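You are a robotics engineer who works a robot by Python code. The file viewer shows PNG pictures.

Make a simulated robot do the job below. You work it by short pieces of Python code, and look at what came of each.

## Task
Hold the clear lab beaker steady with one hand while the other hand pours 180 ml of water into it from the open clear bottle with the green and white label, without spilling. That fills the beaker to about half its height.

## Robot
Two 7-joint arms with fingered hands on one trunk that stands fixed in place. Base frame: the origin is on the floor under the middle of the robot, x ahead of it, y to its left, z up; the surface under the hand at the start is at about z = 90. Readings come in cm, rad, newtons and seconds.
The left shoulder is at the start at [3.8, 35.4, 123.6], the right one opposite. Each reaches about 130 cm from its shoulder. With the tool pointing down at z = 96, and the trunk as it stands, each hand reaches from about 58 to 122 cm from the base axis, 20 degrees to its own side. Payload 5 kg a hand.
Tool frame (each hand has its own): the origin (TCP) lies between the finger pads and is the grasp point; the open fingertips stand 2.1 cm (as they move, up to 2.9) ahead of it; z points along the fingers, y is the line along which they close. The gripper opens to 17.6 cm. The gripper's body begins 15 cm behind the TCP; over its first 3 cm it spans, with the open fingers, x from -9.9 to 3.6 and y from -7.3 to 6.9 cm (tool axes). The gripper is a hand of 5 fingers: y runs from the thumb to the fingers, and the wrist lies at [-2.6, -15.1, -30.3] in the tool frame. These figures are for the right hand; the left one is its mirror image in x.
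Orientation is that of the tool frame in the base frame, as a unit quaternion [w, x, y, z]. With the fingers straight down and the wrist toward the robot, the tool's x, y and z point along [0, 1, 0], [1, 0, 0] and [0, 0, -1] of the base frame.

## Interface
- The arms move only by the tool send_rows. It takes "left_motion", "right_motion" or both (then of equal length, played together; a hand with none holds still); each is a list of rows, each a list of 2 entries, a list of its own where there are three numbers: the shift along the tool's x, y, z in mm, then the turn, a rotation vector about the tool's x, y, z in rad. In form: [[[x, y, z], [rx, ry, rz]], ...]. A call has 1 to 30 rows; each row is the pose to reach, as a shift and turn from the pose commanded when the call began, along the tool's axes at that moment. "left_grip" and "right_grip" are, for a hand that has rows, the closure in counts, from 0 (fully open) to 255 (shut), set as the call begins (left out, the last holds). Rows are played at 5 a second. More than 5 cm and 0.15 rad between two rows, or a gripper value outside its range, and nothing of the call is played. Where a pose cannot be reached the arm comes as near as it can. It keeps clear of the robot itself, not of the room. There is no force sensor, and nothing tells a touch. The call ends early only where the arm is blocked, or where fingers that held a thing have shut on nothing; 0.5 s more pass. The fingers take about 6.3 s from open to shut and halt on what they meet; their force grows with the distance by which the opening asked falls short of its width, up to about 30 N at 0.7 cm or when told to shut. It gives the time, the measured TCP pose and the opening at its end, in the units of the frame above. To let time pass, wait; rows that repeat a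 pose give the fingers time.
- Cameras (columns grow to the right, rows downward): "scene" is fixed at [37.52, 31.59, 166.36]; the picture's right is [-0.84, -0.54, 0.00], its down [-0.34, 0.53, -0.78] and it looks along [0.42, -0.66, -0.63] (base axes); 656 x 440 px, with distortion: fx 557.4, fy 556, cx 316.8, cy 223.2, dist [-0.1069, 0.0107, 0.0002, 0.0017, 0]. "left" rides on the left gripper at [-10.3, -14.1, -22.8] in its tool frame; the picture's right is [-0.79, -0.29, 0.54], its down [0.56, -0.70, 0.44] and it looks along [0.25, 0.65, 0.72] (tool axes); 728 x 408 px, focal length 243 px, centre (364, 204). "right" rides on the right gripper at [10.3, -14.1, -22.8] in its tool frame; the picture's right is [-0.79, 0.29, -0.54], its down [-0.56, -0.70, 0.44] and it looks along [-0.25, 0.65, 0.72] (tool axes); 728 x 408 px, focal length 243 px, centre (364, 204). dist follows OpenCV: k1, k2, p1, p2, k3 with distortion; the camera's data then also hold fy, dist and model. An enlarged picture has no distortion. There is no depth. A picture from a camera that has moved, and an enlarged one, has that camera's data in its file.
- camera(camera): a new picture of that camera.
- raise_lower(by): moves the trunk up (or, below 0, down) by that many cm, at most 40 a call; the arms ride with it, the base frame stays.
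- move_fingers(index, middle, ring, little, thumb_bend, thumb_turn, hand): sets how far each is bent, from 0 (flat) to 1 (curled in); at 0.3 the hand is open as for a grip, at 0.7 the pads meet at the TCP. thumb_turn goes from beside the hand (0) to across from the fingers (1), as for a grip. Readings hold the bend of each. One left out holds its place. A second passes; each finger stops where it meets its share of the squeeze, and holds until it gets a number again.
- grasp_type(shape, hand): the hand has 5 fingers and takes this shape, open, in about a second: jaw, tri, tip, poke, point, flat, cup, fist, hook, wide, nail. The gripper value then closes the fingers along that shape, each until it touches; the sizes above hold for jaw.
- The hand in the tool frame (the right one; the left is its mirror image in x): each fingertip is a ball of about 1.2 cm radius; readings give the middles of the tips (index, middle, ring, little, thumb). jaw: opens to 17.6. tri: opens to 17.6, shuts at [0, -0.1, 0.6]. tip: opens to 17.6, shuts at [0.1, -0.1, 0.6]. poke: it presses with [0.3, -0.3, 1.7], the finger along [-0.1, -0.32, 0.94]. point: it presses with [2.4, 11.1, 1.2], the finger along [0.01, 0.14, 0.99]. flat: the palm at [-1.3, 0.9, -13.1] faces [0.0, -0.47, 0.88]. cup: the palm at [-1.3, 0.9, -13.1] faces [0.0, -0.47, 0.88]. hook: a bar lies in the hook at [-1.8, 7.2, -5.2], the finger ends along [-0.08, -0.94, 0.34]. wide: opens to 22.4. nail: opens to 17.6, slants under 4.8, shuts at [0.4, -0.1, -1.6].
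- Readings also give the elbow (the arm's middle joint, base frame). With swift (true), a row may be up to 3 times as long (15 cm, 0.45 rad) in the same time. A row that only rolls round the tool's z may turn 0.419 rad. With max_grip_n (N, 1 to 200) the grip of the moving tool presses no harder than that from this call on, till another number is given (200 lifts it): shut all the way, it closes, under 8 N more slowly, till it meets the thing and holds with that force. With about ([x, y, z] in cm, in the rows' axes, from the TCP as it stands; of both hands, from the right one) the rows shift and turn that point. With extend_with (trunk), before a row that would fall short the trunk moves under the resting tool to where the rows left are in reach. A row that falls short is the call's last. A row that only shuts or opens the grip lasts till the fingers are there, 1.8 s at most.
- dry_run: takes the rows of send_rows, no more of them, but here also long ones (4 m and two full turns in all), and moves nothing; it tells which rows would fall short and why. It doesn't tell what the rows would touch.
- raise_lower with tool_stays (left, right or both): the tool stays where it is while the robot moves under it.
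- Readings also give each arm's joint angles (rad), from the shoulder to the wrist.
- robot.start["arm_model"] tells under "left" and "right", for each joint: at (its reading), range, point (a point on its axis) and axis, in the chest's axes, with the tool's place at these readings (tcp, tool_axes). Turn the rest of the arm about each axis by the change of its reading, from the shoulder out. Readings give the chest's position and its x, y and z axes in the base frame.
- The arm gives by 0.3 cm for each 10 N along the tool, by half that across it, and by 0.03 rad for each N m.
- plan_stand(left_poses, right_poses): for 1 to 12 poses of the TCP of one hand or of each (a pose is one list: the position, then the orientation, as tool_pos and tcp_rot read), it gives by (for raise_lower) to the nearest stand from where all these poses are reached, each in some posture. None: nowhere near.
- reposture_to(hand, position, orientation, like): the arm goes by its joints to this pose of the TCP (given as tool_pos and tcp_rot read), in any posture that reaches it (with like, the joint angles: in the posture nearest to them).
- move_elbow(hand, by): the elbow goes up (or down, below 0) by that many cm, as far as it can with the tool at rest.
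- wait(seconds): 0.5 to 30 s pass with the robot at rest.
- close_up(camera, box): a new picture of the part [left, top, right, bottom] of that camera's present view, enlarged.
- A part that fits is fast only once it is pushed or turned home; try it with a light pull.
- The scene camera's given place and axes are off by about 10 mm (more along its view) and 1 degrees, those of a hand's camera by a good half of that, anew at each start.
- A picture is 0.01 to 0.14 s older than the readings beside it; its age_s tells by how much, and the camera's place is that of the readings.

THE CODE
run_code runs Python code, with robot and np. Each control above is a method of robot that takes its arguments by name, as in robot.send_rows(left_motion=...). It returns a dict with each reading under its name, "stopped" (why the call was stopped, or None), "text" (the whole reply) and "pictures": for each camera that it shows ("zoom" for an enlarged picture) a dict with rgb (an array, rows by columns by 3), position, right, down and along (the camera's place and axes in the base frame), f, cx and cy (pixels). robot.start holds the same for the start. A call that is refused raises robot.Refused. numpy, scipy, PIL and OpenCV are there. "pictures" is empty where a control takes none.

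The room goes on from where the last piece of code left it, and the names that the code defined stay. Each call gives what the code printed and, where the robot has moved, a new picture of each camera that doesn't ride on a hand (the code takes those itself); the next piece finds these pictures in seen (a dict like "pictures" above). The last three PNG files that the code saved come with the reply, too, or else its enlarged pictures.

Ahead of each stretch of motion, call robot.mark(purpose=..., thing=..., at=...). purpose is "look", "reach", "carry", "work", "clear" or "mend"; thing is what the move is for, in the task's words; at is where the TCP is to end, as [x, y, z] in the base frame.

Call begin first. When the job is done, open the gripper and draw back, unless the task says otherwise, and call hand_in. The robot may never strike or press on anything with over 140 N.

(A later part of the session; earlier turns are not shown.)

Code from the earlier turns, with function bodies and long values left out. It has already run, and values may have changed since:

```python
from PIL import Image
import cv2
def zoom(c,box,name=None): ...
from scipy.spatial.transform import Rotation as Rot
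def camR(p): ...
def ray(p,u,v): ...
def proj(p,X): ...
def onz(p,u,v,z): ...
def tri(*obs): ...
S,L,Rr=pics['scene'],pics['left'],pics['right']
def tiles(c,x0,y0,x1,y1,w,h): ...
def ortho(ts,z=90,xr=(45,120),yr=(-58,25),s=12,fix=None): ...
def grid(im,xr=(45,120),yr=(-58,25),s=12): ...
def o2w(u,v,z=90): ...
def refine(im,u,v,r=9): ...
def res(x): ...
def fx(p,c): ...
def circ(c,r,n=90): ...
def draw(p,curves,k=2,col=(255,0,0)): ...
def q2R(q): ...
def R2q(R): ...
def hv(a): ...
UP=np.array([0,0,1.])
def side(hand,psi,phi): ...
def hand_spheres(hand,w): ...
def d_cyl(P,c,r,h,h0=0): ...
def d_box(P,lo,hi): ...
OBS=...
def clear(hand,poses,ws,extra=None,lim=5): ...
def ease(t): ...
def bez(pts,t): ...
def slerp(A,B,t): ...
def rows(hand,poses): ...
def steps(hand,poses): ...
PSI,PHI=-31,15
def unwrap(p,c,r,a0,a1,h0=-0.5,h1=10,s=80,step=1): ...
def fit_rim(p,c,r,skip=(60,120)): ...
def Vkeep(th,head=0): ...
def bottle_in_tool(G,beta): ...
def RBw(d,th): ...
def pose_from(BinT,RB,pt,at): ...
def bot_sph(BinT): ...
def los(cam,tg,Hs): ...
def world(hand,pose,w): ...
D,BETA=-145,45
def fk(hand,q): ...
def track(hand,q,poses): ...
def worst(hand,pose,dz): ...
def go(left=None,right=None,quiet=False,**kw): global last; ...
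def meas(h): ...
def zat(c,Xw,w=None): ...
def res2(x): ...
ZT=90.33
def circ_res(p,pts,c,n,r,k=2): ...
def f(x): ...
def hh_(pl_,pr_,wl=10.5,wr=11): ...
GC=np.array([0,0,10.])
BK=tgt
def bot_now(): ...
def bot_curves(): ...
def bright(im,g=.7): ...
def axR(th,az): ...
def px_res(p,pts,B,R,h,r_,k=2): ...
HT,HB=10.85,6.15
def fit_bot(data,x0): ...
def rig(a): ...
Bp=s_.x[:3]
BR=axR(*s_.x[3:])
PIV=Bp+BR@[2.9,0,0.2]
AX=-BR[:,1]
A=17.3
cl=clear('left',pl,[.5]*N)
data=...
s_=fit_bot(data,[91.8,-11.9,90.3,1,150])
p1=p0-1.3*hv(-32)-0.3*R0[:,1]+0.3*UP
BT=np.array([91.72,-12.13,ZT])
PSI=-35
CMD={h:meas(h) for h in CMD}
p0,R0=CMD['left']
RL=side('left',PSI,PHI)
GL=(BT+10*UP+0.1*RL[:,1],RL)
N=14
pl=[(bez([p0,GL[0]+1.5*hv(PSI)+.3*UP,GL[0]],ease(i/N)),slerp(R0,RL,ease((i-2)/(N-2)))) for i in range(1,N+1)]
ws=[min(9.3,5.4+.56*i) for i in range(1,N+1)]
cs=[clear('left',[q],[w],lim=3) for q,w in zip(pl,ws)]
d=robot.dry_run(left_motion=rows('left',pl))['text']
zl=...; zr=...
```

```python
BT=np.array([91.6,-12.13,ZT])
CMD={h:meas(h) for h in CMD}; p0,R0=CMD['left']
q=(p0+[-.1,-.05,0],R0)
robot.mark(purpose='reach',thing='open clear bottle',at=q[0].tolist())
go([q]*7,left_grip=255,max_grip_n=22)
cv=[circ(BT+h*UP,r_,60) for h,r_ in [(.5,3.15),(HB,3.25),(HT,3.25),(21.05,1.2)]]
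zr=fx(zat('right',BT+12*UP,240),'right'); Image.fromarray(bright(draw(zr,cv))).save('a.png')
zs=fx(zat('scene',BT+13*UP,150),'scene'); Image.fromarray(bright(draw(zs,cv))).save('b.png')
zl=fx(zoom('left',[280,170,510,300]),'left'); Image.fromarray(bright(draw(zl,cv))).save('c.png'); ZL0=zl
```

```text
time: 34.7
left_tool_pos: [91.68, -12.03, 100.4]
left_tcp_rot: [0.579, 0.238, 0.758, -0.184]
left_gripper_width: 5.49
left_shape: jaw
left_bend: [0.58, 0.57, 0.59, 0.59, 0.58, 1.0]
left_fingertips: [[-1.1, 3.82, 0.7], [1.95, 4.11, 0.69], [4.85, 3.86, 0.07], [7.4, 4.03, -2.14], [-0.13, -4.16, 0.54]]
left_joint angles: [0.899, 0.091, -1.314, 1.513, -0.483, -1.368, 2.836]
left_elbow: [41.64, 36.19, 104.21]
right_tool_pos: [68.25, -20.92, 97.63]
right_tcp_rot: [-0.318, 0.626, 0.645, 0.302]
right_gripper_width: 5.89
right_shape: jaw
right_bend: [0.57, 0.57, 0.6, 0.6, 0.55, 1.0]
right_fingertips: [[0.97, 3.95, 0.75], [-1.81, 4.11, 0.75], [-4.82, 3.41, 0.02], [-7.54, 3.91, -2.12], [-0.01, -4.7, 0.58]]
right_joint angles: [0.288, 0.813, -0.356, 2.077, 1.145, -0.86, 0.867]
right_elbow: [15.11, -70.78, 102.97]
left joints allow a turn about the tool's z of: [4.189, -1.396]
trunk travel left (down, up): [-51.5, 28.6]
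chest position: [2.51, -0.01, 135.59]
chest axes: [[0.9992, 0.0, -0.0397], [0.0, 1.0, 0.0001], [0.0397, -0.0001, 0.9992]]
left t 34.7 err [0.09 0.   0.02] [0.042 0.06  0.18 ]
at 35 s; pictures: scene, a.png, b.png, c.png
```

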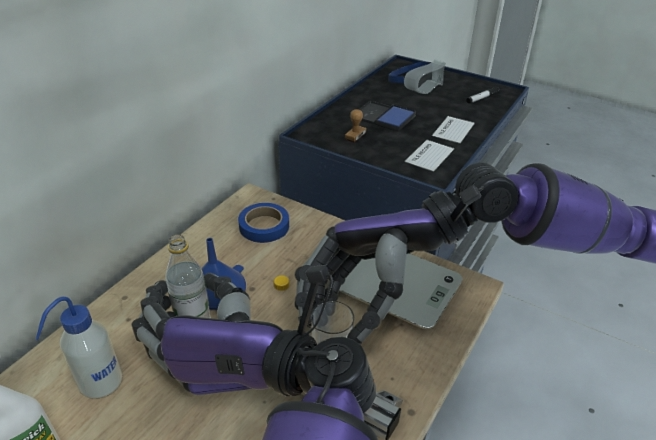

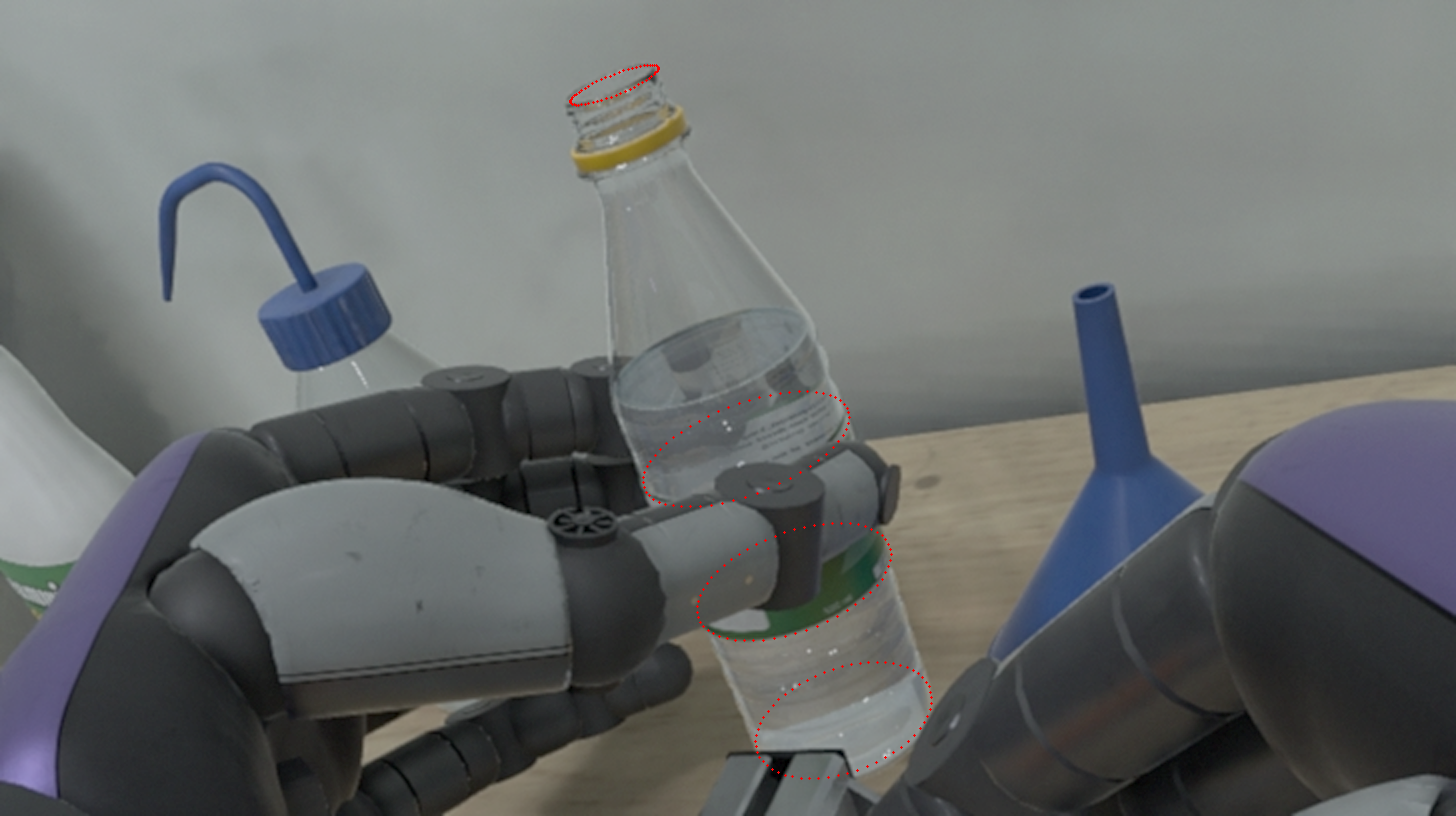

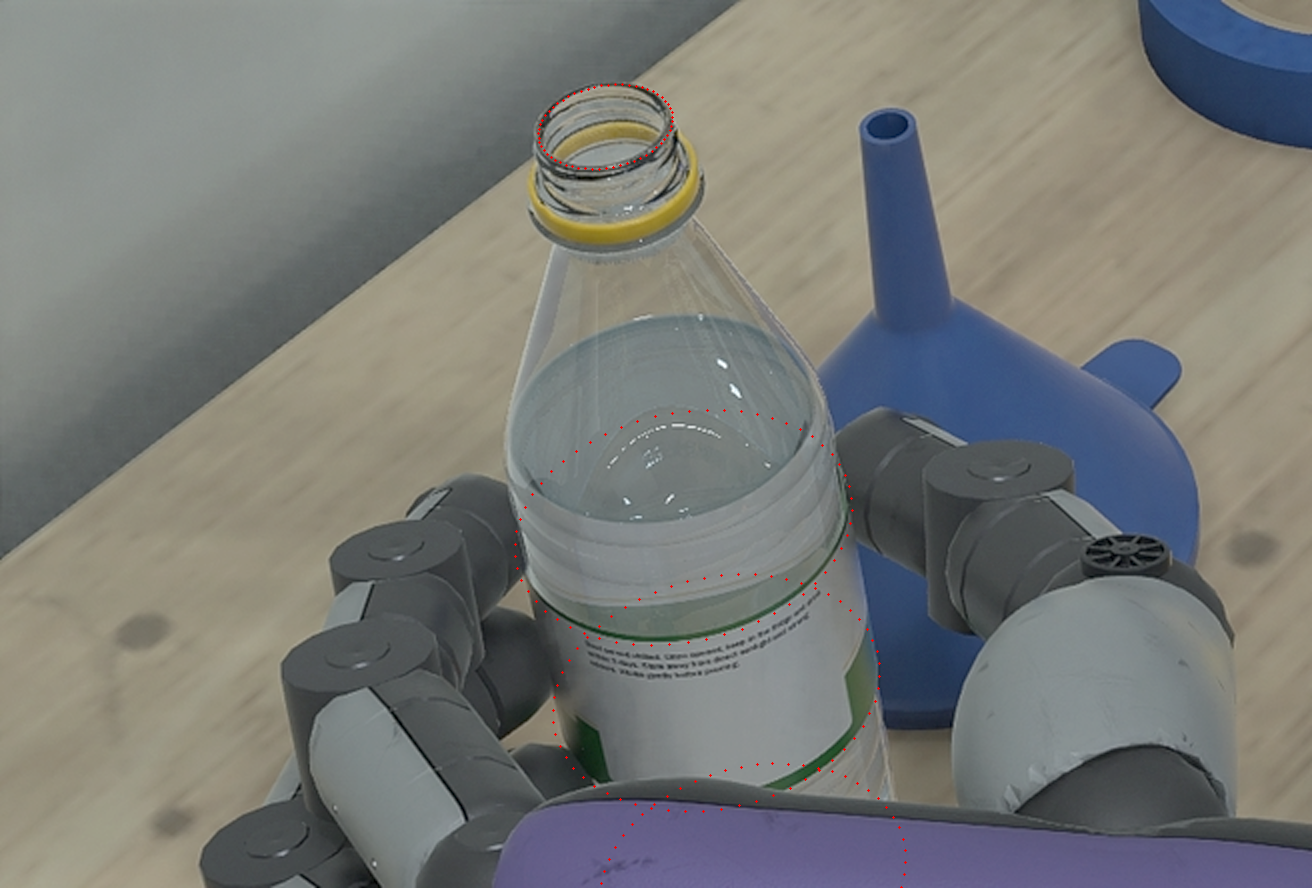

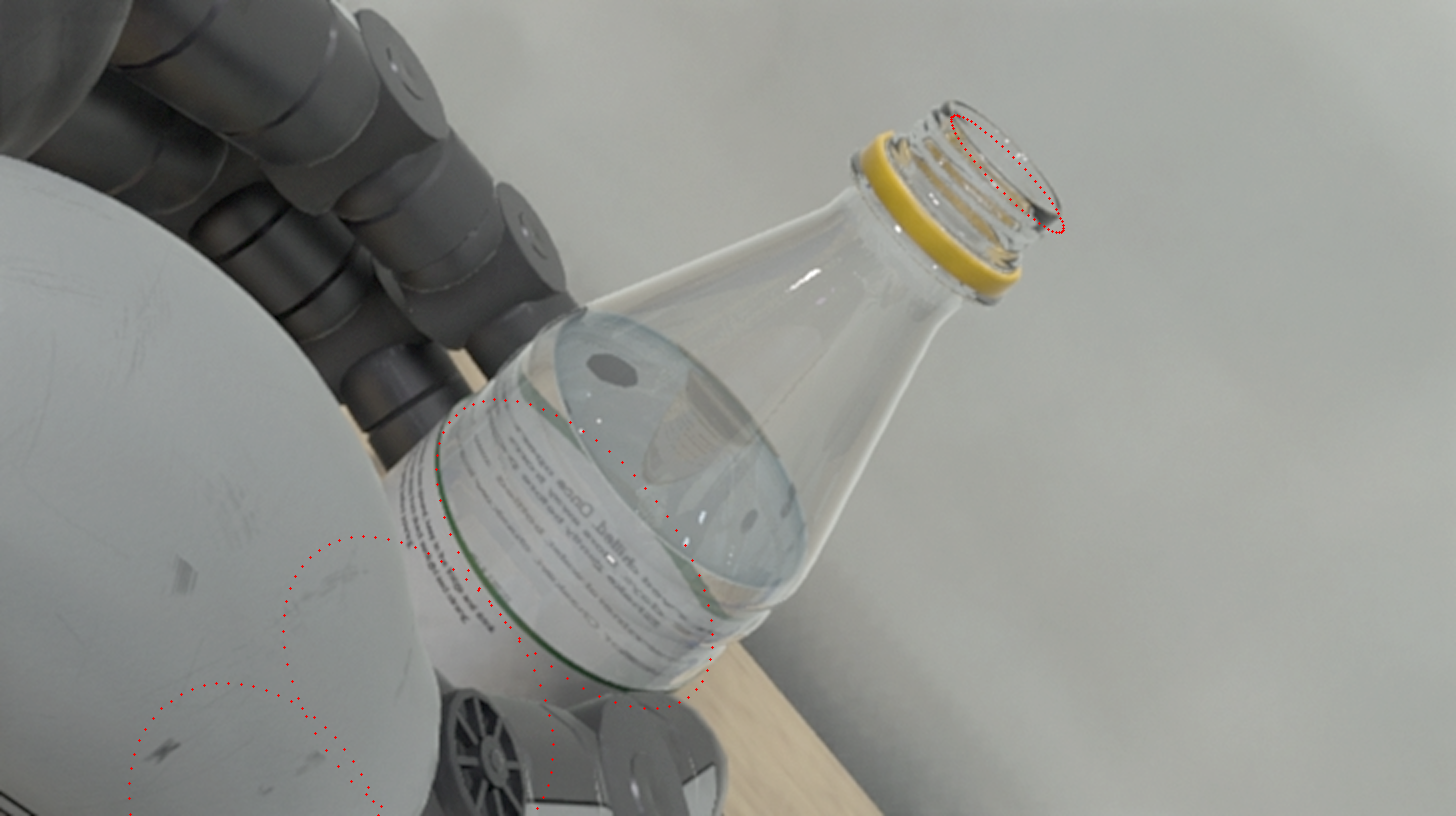

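```python
CMD={h:meas(h) for h in CMD}; p0,R0=CMD['left']; GLm=CMD['left']
BT=np.array([91.63,-12.05,ZT]); Bi=bottle_in_tool(GLm,BETA); OBS.pop('bottle')
robot.mark(purpose='carry',thing='open clear bottle',at=(p0+2*UP).tolist())
go([(p0+2.0*ease(i/5)*UP,R0) for i in range(1,6)])
def bot_curves():
    p,R=bot_now(); return [circ(h*UP,r_,50)@R.T+p for h,r_ in ((21.08,1.2),(HT,3.22),(HB,3.22),(0.5,3.15))]
def inhand(z):
    g=lambda p:cv2.GaussianBlur(p['rgb'].astype(np.float32),(0,0),1)
    o=[]
    for p in (ZL0,z):
        a=g(p); m=((a[...,0]+a[...,1])/2-a[...,2])/(a.sum(2)+1)>.27; m[:20]=0;m[220:]=0;m[:,:370]=0;m[:,570:]=0; m&=a[...,1]>.7*a[...,0]
        yy,xx=np.nonzero(m); o.append((round(xx.mean(),1),round(yy.mean(),1),len(xx)))
    return o
cv=bot_curves()
zr=fx(zat('right',BT+13*UP,240),'right'); Image.fromarray(bright(draw(zr,cv))).save('a.png')
zl=fx(zoom('left',[280,170,510,300]),'left'); Image.fromarray(bright(draw(zl,cv))).save('c.png'); print(inhand(zl))
```

```text
time: 36.1
left_tool_pos: [91.68, -12.01, 102.37]
left_tcp_rot: [0.579, 0.237, 0.758, -0.185]
left_gripper_width: 5.24
left_shape: jaw
left_bend: [0.58, 0.57, 0.59, 0.6, 0.58, 1.0]
left_fingertips: [[-0.98, 3.79, 0.78], [1.9, 4.01, 0.7], [4.85, 3.86, 0.07], [7.41, 3.81, -2.13], [0.08, -4.0, 0.52]]
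left_joint angles: [0.908, 0.091, -1.292, 1.539, -0.468, -1.382, 2.803]
left_elbow: [42.06, 36.42, 104.59]
right_tool_pos: [68.28, -20.92, 97.63]
right_tcp_rot: [-0.318, 0.626, 0.645, 0.302]
right_gripper_width: 5.79
right_shape: jaw
right_bend: [0.57, 0.57, 0.6, 0.6, 0.55, 1.0]
right_fingertips: [[0.97, 3.95, 0.75], [-1.81, 4.11, 0.75], [-4.82, 3.41, 0.02], [-7.54, 3.91, -2.12], [0.19, -4.84, 0.63]]
right_joint angles: [0.286, 0.813, -0.356, 2.077, 1.145, -0.859, 0.866]
right_elbow: [15.11, -70.78, 102.97]
left joints allow a turn about the tool's z of: [4.189, -1.396]
trunk travel left (down, up): [-51.5, 28.6]
chest position: [2.55, -0.01, 135.58]
chest axes: [[0.9992, 0.0, -0.04], [0.0, 1.0, 0.0001], [0.04, -0.0001, 0.9992]]
left t 36.1 err [ 0.    0.02 -0.03] [-0.153  0.048  0.021]
[(np.float64(462.2), np.float64(113.3), 911), (np.float64(458.7), np.float64(112.8), 914)]
at 36 s; pictures: scene, a.png, c.png
```

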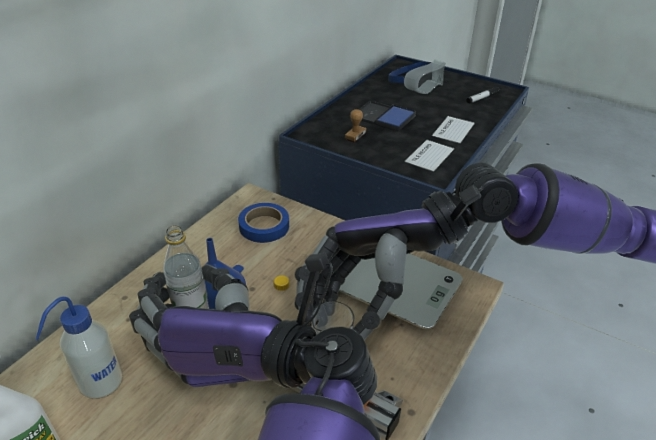

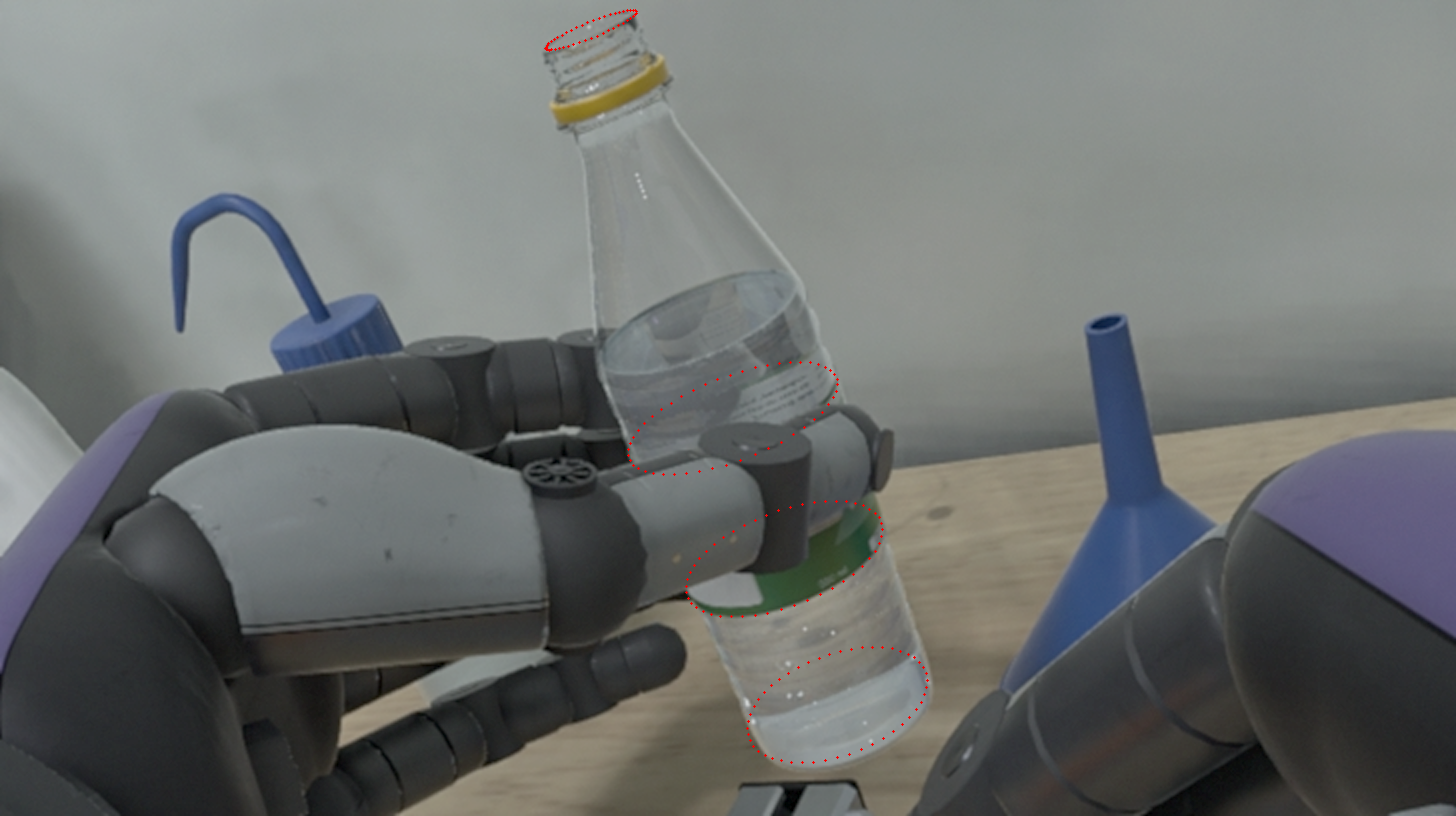

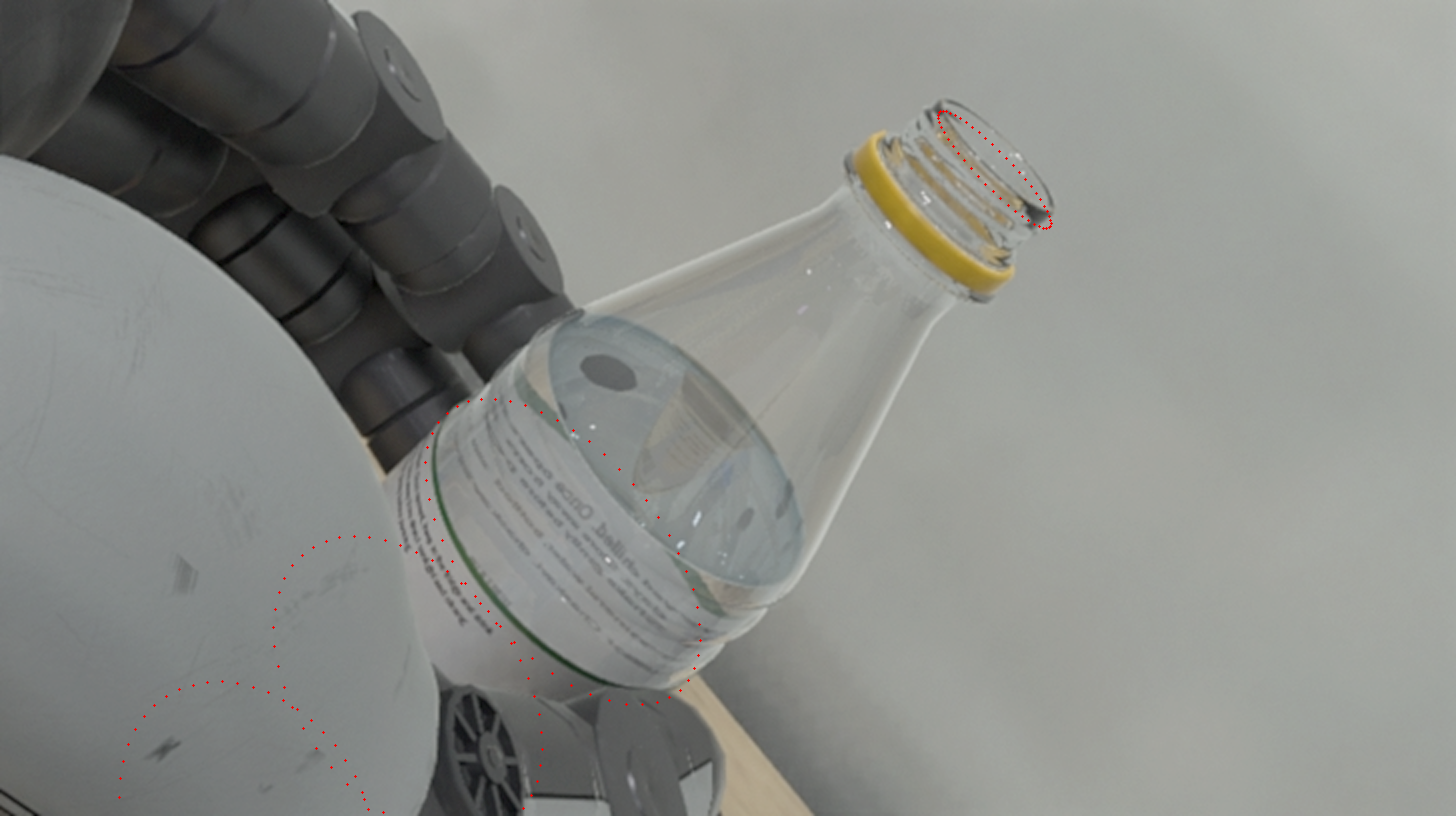

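```python
zk=fx(zoom('right',[275,200,445,295]),'right'); c=fit_rim(zk,BK+9.41*UP,3.45,skip=(50,120)); c=fit_rim(zk,np.r_[c[:2],ZT+9.41],3.45,skip=(50,120)); print(c)
EMPTY_R=zk
BK=np.r_[c[:2],ZT]; Image.fromarray(bright(draw(zk,[circ(BK+9.41*UP,3.42,60)]))).save('a.png')
zs=fx(zat('scene',BK+8*UP,110),'scene'); Image.fromarray(bright(draw(zs,[circ(BK+9.41*UP,3.42,60)]))).save('b.png')
LIP=np.array([1.2,0,21.08]); D=-146
HRw=world('right',meas('right'),6.2)
def pourpose(th,back=1.0,dh=0):
    h=np.interp(th,[55,65,72,75,78,81,85,90],[19.3,16.4,14.3,13.4,12.6,12.0,11.5,11.3])
    b=back+np.interp(th,[55,65,72],[2,.5,0])
    return pose_from(Bi,RBw(D,th),LIP,BK-b*hv(D)+(h+dh)*UP)
def toR(q):
    H=np.r_[hand_spheres('left',5.6),bot_sph(Bi)]; P=H[:,:3]@q[1].T+q[0]
    return round(float((np.linalg.norm(P[:,None]-HRw[None,:,:3],axis=2)-H[:,None,3]-HRw[None,:,3]).min()),1)
for th in (55,65,72,75,78,81,85,88):
    q=pourpose(th); print(th,q[0],clear('left',[q],[5.6],bot_sph(Bi),4),toR(q),los(S['position'],[BK+5.4*UP+3.3*hv(a) for a in (80,122,165,302)],world('left',q,5.6)))
CMD['left']=meas('left')
g0=CMD['left'][0]+CMD['left'][1]@(Bi[0]+Bi[1]@GC); q=pourpose(55); g1=q[0]+q[1]@(Bi[0]+Bi[1]@GC); print(g0,g1)
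N=24
pl=[pose_from(Bi,RBw(PSI-BETA+(D-PSI+BETA)*ease((i-2)/(N-2)),55*ease((i-2)/(N-2))),GC,bez([g0,g0+[-.5,0,5],g1+[5,1.5,3.5],g1],ease(i/N))) for i in range(1,N+1)]
print(steps('left',pl),clear('left',pl,[5.6]*N,bot_sph(Bi)),min(toR(q) for q in pl))
print(robot.dry_run(left_motion=rows('left',pl+[pourpose(t) for t in (65,72,80,88)]))['text'])
CP=np.array(last['chest position']); CA=np.array(last['chest axes']).T
for o in track('left',last['left_joint angles'],pl[1::2]+[pourpose(t) for t in (65,72,80,88)]): print(o[0].round(2),o[1].round(),o[2].round())
```

```text
[ 67.981 -21.02    3.505]
55 [ 78.551 -13.954 104.307] {'rail': (2.0, 0)} 4.7 [1.6, 0.9, 1.8, 4.2]
65 [ 77.951 -14.358 103.175] {'rail': (2.1, 0)} 3.1 [4.2, 3.5, 3.4, 6.6]
72 [ 77.831 -14.439 102.379] {'rail': (2.3, 0), 'beaker': (3.1, 0)} 2.2 [3.6, 5.0, 5.2, 5.8]
75 [ 77.916 -14.382 102.05 ] {'rail': (2.4, 0), 'beaker': (2.6, 0)} 1.9 [3.2, 4.9, 6.0, 5.4]
78 [ 77.977 -14.341 101.825] {'rail': (2.4, 0), 'beaker': (2.2, 0)} 1.6 [2.8, 4.4, 6.1, 5.0]
81 [ 78.012 -14.317 101.804] {'rail': (2.4, 0), 'beaker': (1.7, 0)} 1.4 [2.4, 3.9, 5.6, 4.5]
85 [ 78.02  -14.312 102.077] {'rail': (2.6, 0), 'beaker': (1.3, 0)} 1.4 [1.7, 3.2, 5.0, 3.8]
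88 [ 77.997 -14.327 102.536] {'rail': (3.1, 0), 'beaker': (1.3, 0)} 1.5 [1.1, 2.6, 4.4, 3.2]
[ 91.63 -12.03 102.3 ] [ 78.564 -13.882 104.258]
(np.float64(1.0319195069137717), 0.10194360468352133) {'table': (1.9, 0), 'rail': (1.9, 6), 'carr': (4.8, 0), 'brk': (3.9, 3), 'wash': (3.3, 5), 'funnel': (1.8, 0)} 4.7
every row is in reach
left fingertips at the last pose, as now bent (base frame): [[79.2, -17.5, 104.5], [81.4, -15.6, 105.1], [82.9, -13.2, 105.8], [83.5, -10.4, 107.7], [76.6, -12.2, 99.3]]
[ 0.91  0.08 -1.29  1.5  -0.45 -1.36  2.81] [ 42.  36. 105.] [ 59.  -7. 108.]
[ 0.93  0.1  -1.29  1.53 -0.43 -1.35  2.77] [ 43.  37. 105.] [ 58.  -6. 109.]
[ 0.96  0.14 -1.3   1.58 -0.37 -1.31  2.69] [ 43.  39. 106.] [ 59.  -4. 111.]
[ 1.    0.21 -1.32  1.64 -0.29 -1.25  2.58] [ 44.  42. 108.] [ 59.  -2. 113.]
[ 1.05  0.28 -1.35  1.7  -0.2  -1.16  2.45] [ 45.  46. 111.] [ 59.   2. 114.]
[ 1.12  0.35 -1.4   1.75 -0.11 -1.05  2.32] [ 46.  49. 114.] [ 59.   5. 116.]
[ 1.19  0.41 -1.47  1.79 -0.05 -0.91  2.2 ] [ 46.  52. 117.] [ 59.   7. 117.]
[ 1.25  0.45 -1.53  1.8  -0.02 -0.78  2.1 ] [ 47.  54. 120.] [ 60.  10. 117.]
[ 1.3   0.48 -1.59  1.8  -0.02 -0.65  2.01] [ 47.  55. 122.] [ 61.  11. 117.]
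[ 1.34  0.49 -1.64  1.79 -0.04 -0.54  1.95] [ 47.  56. 124.] [ 61.  12. 117.]
[ 1.35  0.5  -1.66  1.78 -0.06 -0.46  1.92] [ 47.  56. 124.] [ 62.  13. 116.]
[ 1.36  0.5  -1.67  1.78 -0.08 -0.43  1.91] [ 47.  56. 124.] [ 62.  13. 116.]
[ 1.35  0.48 -1.7   1.81 -0.18 -0.53  1.83] [ 47.  55. 124.] [ 60.  12. 115.]
[ 1.35  0.47 -1.72  1.83 -0.24 -0.58  1.77] [ 47.  55. 124.] [ 58.  11. 114.]
[ 1.36  0.45 -1.75  1.84 -0.31 -0.64  1.71] [ 48.  54. 124.] [ 57.  10. 113.]
[ 1.38  0.44 -1.79  1.86 -0.36 -0.71  1.63] [ 48.  53. 125.] [ 56.   9. 113.]
at 36 s; pictures: scene, a.png, b.png
```

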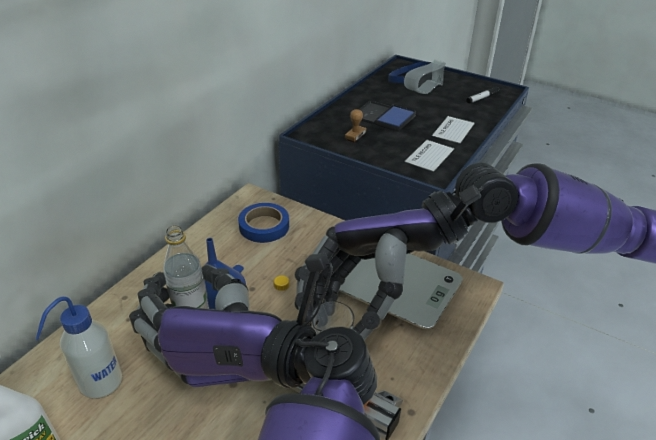

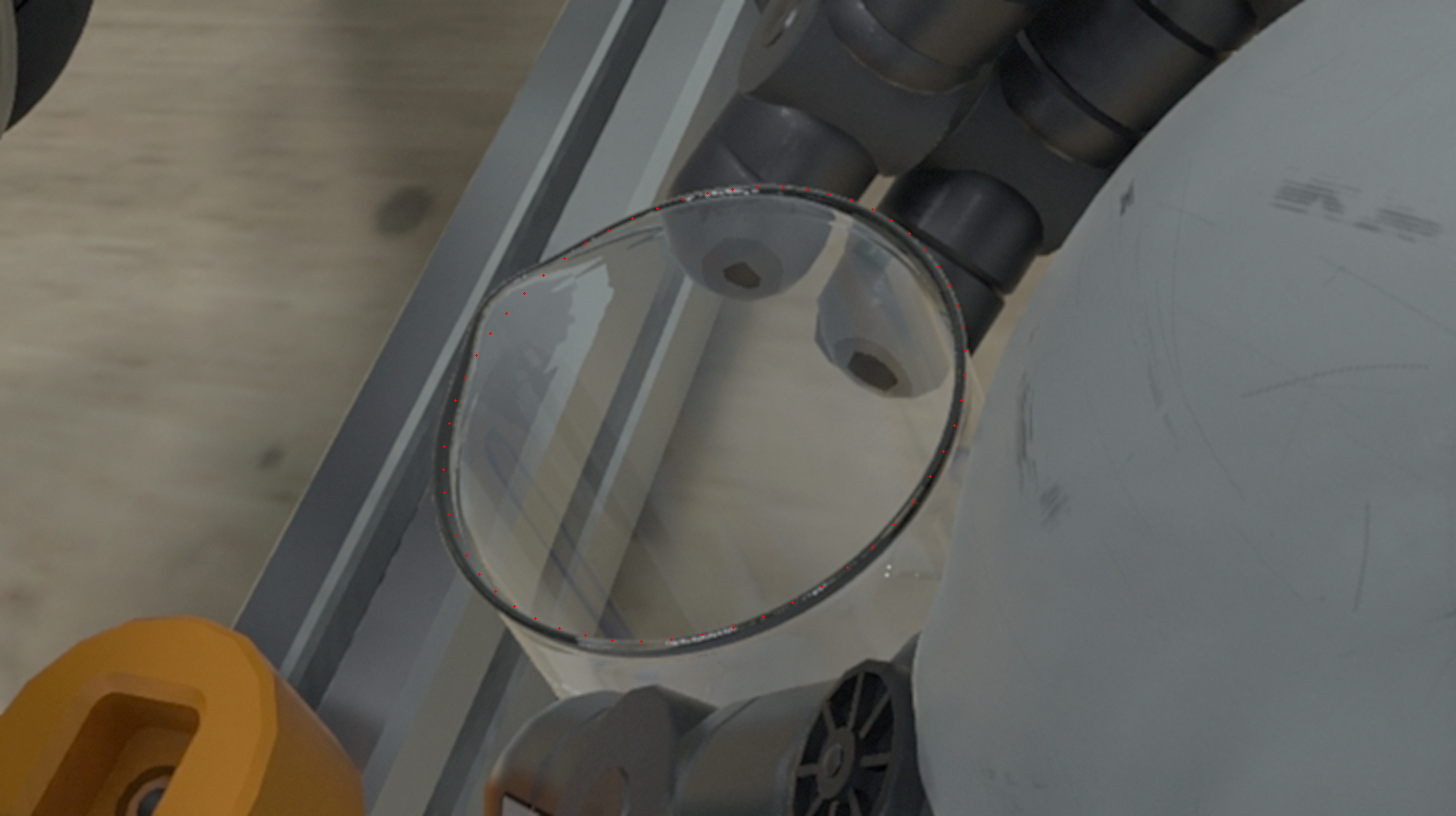

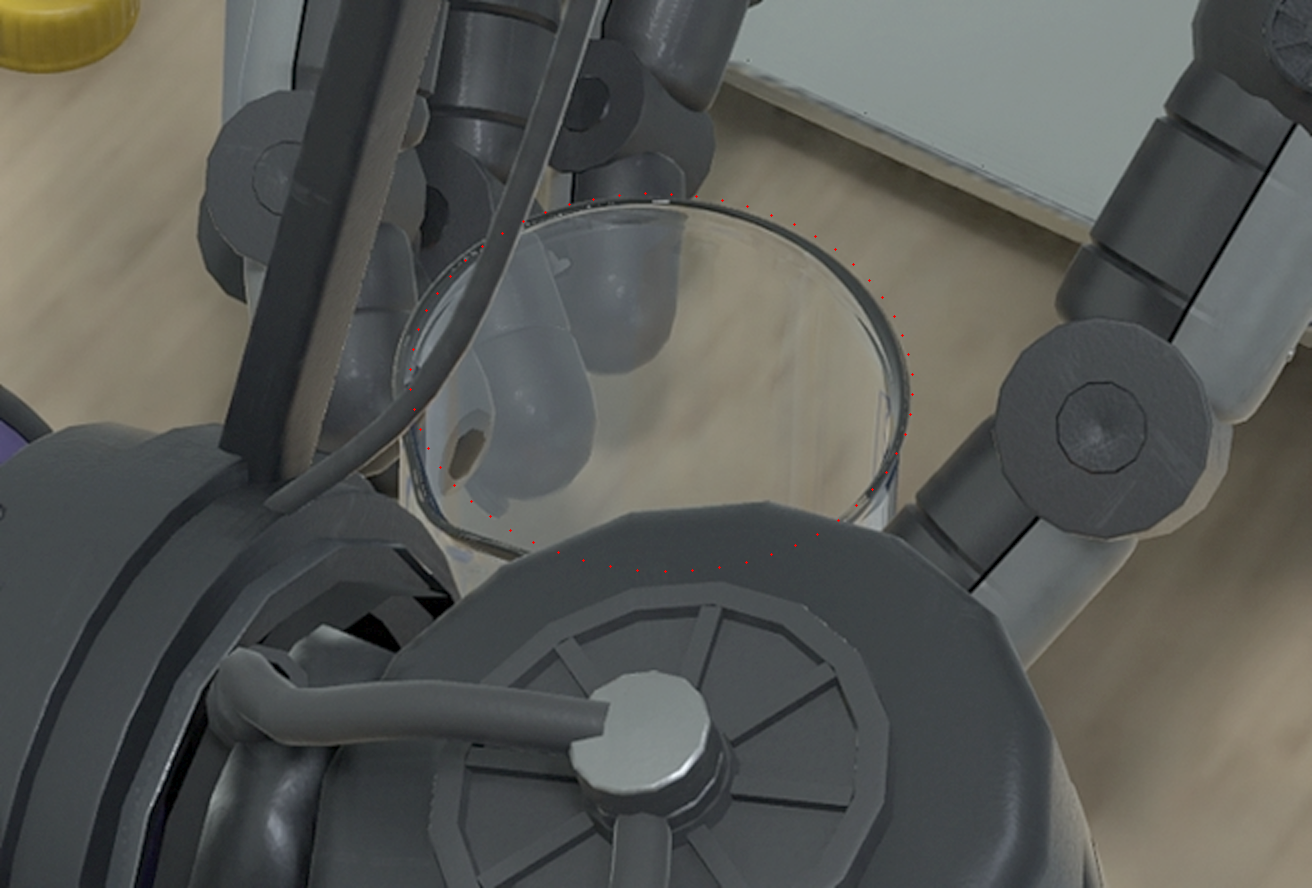

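```python
BK=np.array([68.05,-20.93,ZT]); D=-143
q=pourpose(55); g1=q[0]+q[1]@(Bi[0]+Bi[1]@GC)
pl=[pose_from(Bi,RBw(PSI-BETA+(D-PSI+BETA)*ease((i-2)/(N-2)),55*ease((i-2)/(N-2))),GC,bez([g0,g0+[-.5,0,5.5],g1+[5,1.5,3.5],g1],ease(i/N))) for i in range(1,N+1)]
print(clear('left',pl,[5.6]*N,bot_sph(Bi)),min(toR(q) for q in pl))
robot.mark(purpose='carry',thing='open clear bottle',at=pl[-1][0].tolist())
go(pl)
cv=bot_curves()+[circ(BK+9.41*UP,3.42,60)]
zr=fx(zoom('right',[160,90,500,290]),'right'); Image.fromarray(bright(draw(zr,cv))).save('a.png')
zs=fx(zat('scene',np.array([75,-16,101]),230),'scene'); Image.fromarray(bright(draw(zs,cv))).save('b.png')
zl=fx(zoom('left',[280,170,510,300]),'left'); Image.fromarray(bright(draw(zl,cv))).save('c.png'); print(inhand(zl))
```

```text
{'table': (2.0, 0), 'rail': (2.0, 6), 'carr': (4.9, 0), 'brk': (3.9, 4), 'wash': (3.3, 5), 'funnel': (1.8, 0)} 5.0
time: 41.4
left_tool_pos: [78.04, -13.3, 104.27]
left_tcp_rot: [0.381, 0.811, 0.443, -0.04]
left_gripper_width: 5.27
left_shape: jaw
left_bend: [0.59, 0.58, 0.59, 0.6, 0.58, 1.0]
left_fingertips: [[-0.98, 3.79, 0.78], [1.9, 4.01, 0.7], [4.78, 3.7, -0.02], [7.41, 3.81, -2.13], [-0.01, -4.1, 0.49]]
left_joint angles: [1.342, 0.518, -1.658, 1.866, -0.106, -0.557, 1.911]
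left_elbow: [46.47, 56.99, 124.16]
right_tool_pos: [68.28, -20.9, 97.63]
right_tcp_rot: [-0.318, 0.626, 0.645, 0.302]
right_gripper_width: 5.85
right_shape: jaw
right_bend: [0.57, 0.57, 0.6, 0.6, 0.55, 1.0]
right_fingertips: [[0.97, 3.95, 0.75], [-2.0, 4.14, 0.59], [-4.82, 3.41, 0.02], [-7.54, 3.91, -2.12], [-0.01, -4.83, 0.48]]
right_joint angles: [0.288, 0.812, -0.356, 2.077, 1.145, -0.86, 0.867]
right_elbow: [15.11, -70.78, 102.97]
left joints allow a turn about the tool's z of: [5.585, -2.618]
trunk travel left (down, up): [-51.5, 28.6]
chest position: [2.53, 0.0, 135.55]
chest axes: [[0.9992, 0.0, -0.04], [0.0, 1.0, 0.0001], [0.04, -0.0001, 0.9992]]
left t 41.4 err [-0.195  0.021 -0.037] [-0.152 -0.31  -0.007]
[(np.float64(462.2), np.float64(113.3), 911), (np.float64(456.4), np.float64(113.6), 946)]
at 41 s; pictures: scene, a.png, b.png, c.png
```

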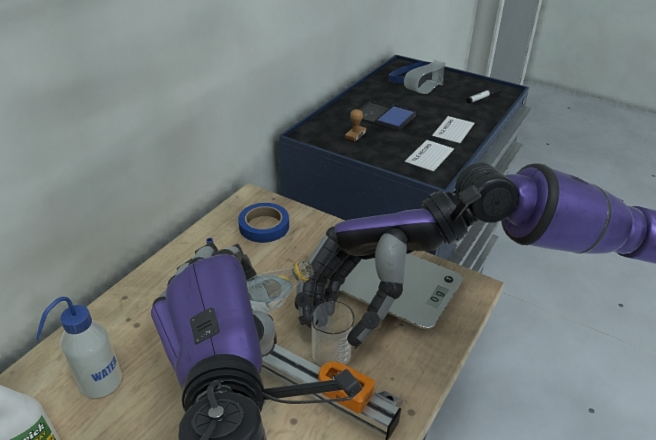

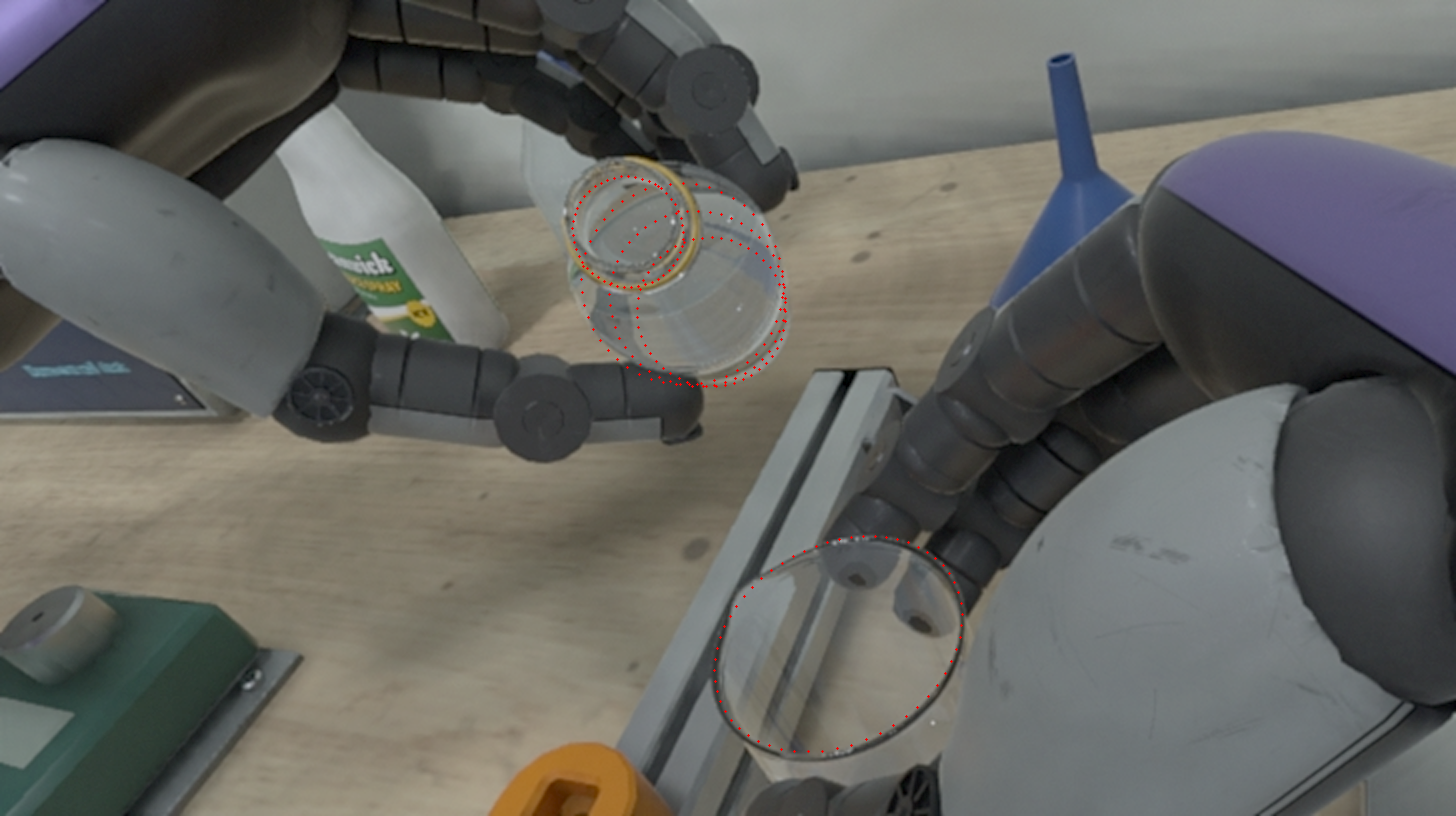

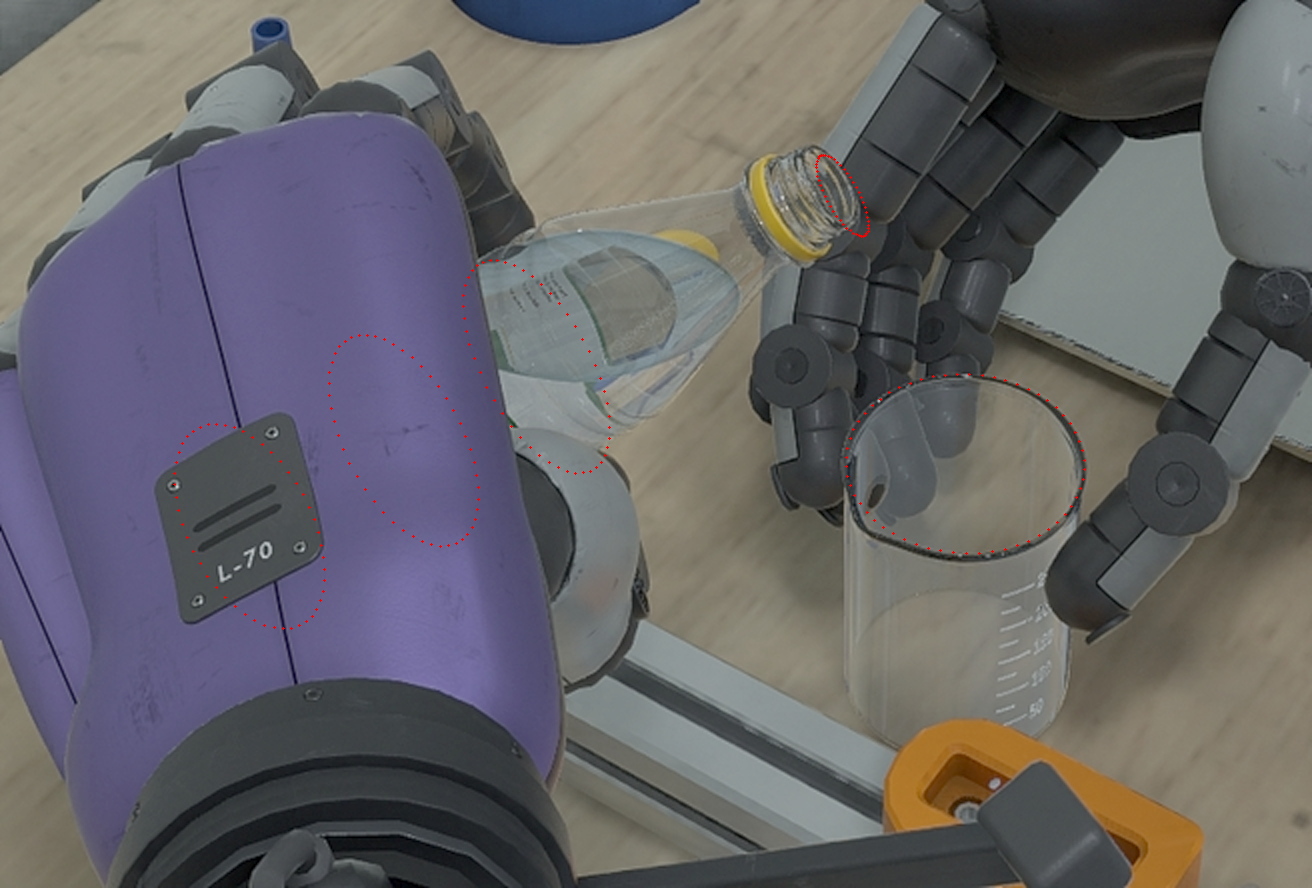

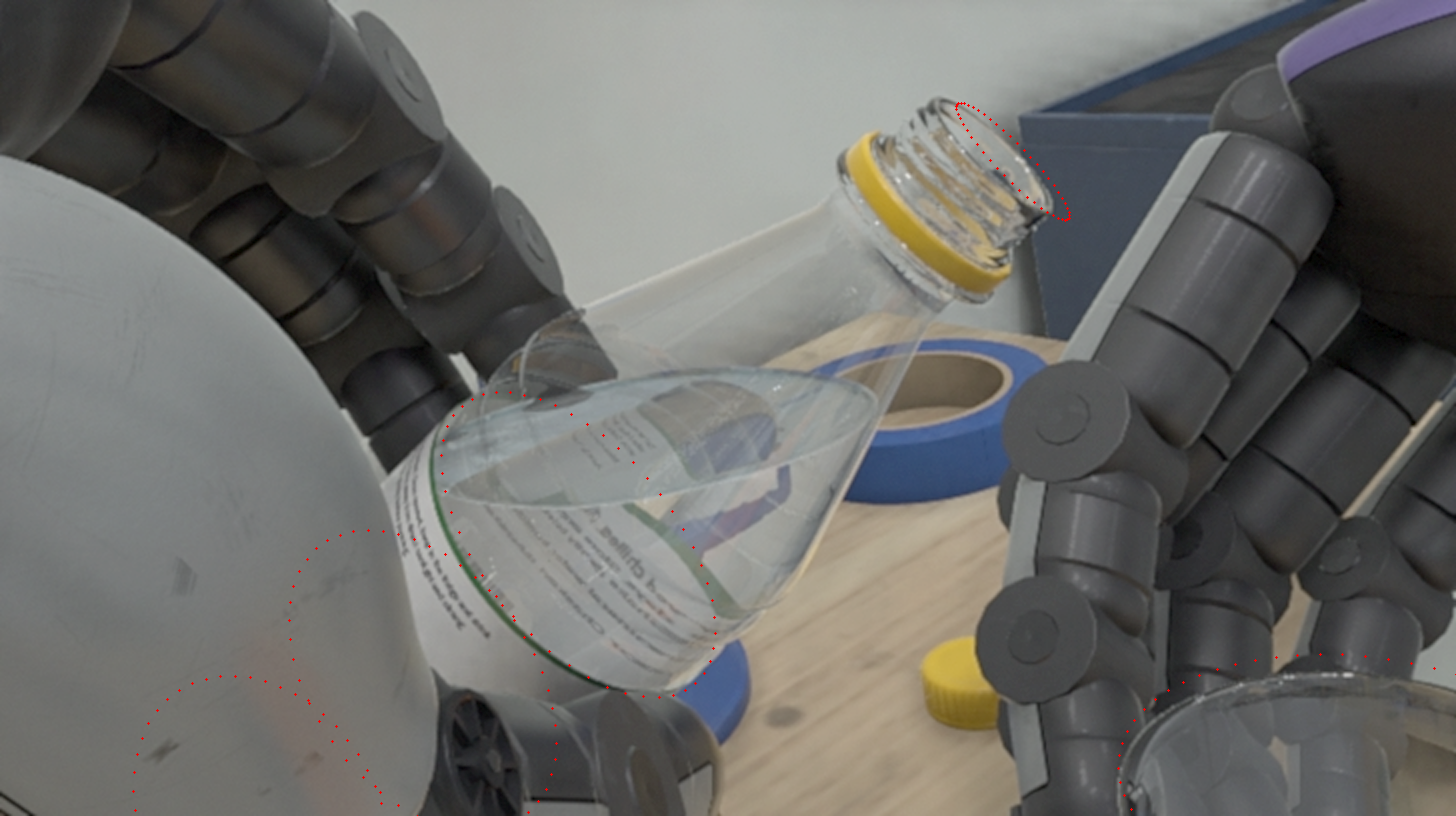

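```python
EMPTY_S=fx(zoom('scene',[277,296,387,370]),'scene')
def look(tag=None):
    zs=fx(zoom('scene',[277,296,387,370]),'scene'); zl=fx(zoom('left',[380,175,660,332]),'left'); zr=fx(zoom('right',[270,185,450,286]),'right')
    for z,n in ((zs,'a'),(zl,'b'),(zr,'c')): Image.fromarray(bright(draw(z,[]))).save(n+'.png')
    return zs,zl,zr
BACK=0.8
ths=[55.6,57.2,59.5,62.2,64.9,67.4,69.6,71.4,72.9,74.1,75.0,75.7,76.3,76.8,77.3,77.7,78,78]
pl=[pourpose(t,BACK) for t in ths]
print(clear('left',pl,[5.6]*len(pl),bot_sph(Bi)),min(toR(q) for q in pl))
robot.mark(purpose='work',thing='pour water from the bottle into the beaker',at=pourpose(85,BACK)[0].tolist())
go(pl,quiet=True)
def tilt(): return np.degrees(np.arccos(bot_now()[1][2,2]))
Z=look(); print(tilt())
```

```text
{'rail': (2.1, 0), 'brk': (4.8, 17), 'beaker': (2.0, 16)} 1.8
left t 45.0 err [ 0.037 -0.042 -0.125] [-0.193 -0.181  0.225]
78.0277445275829
at 45 s; pictures: scene, a.png, b.png, c.png
```

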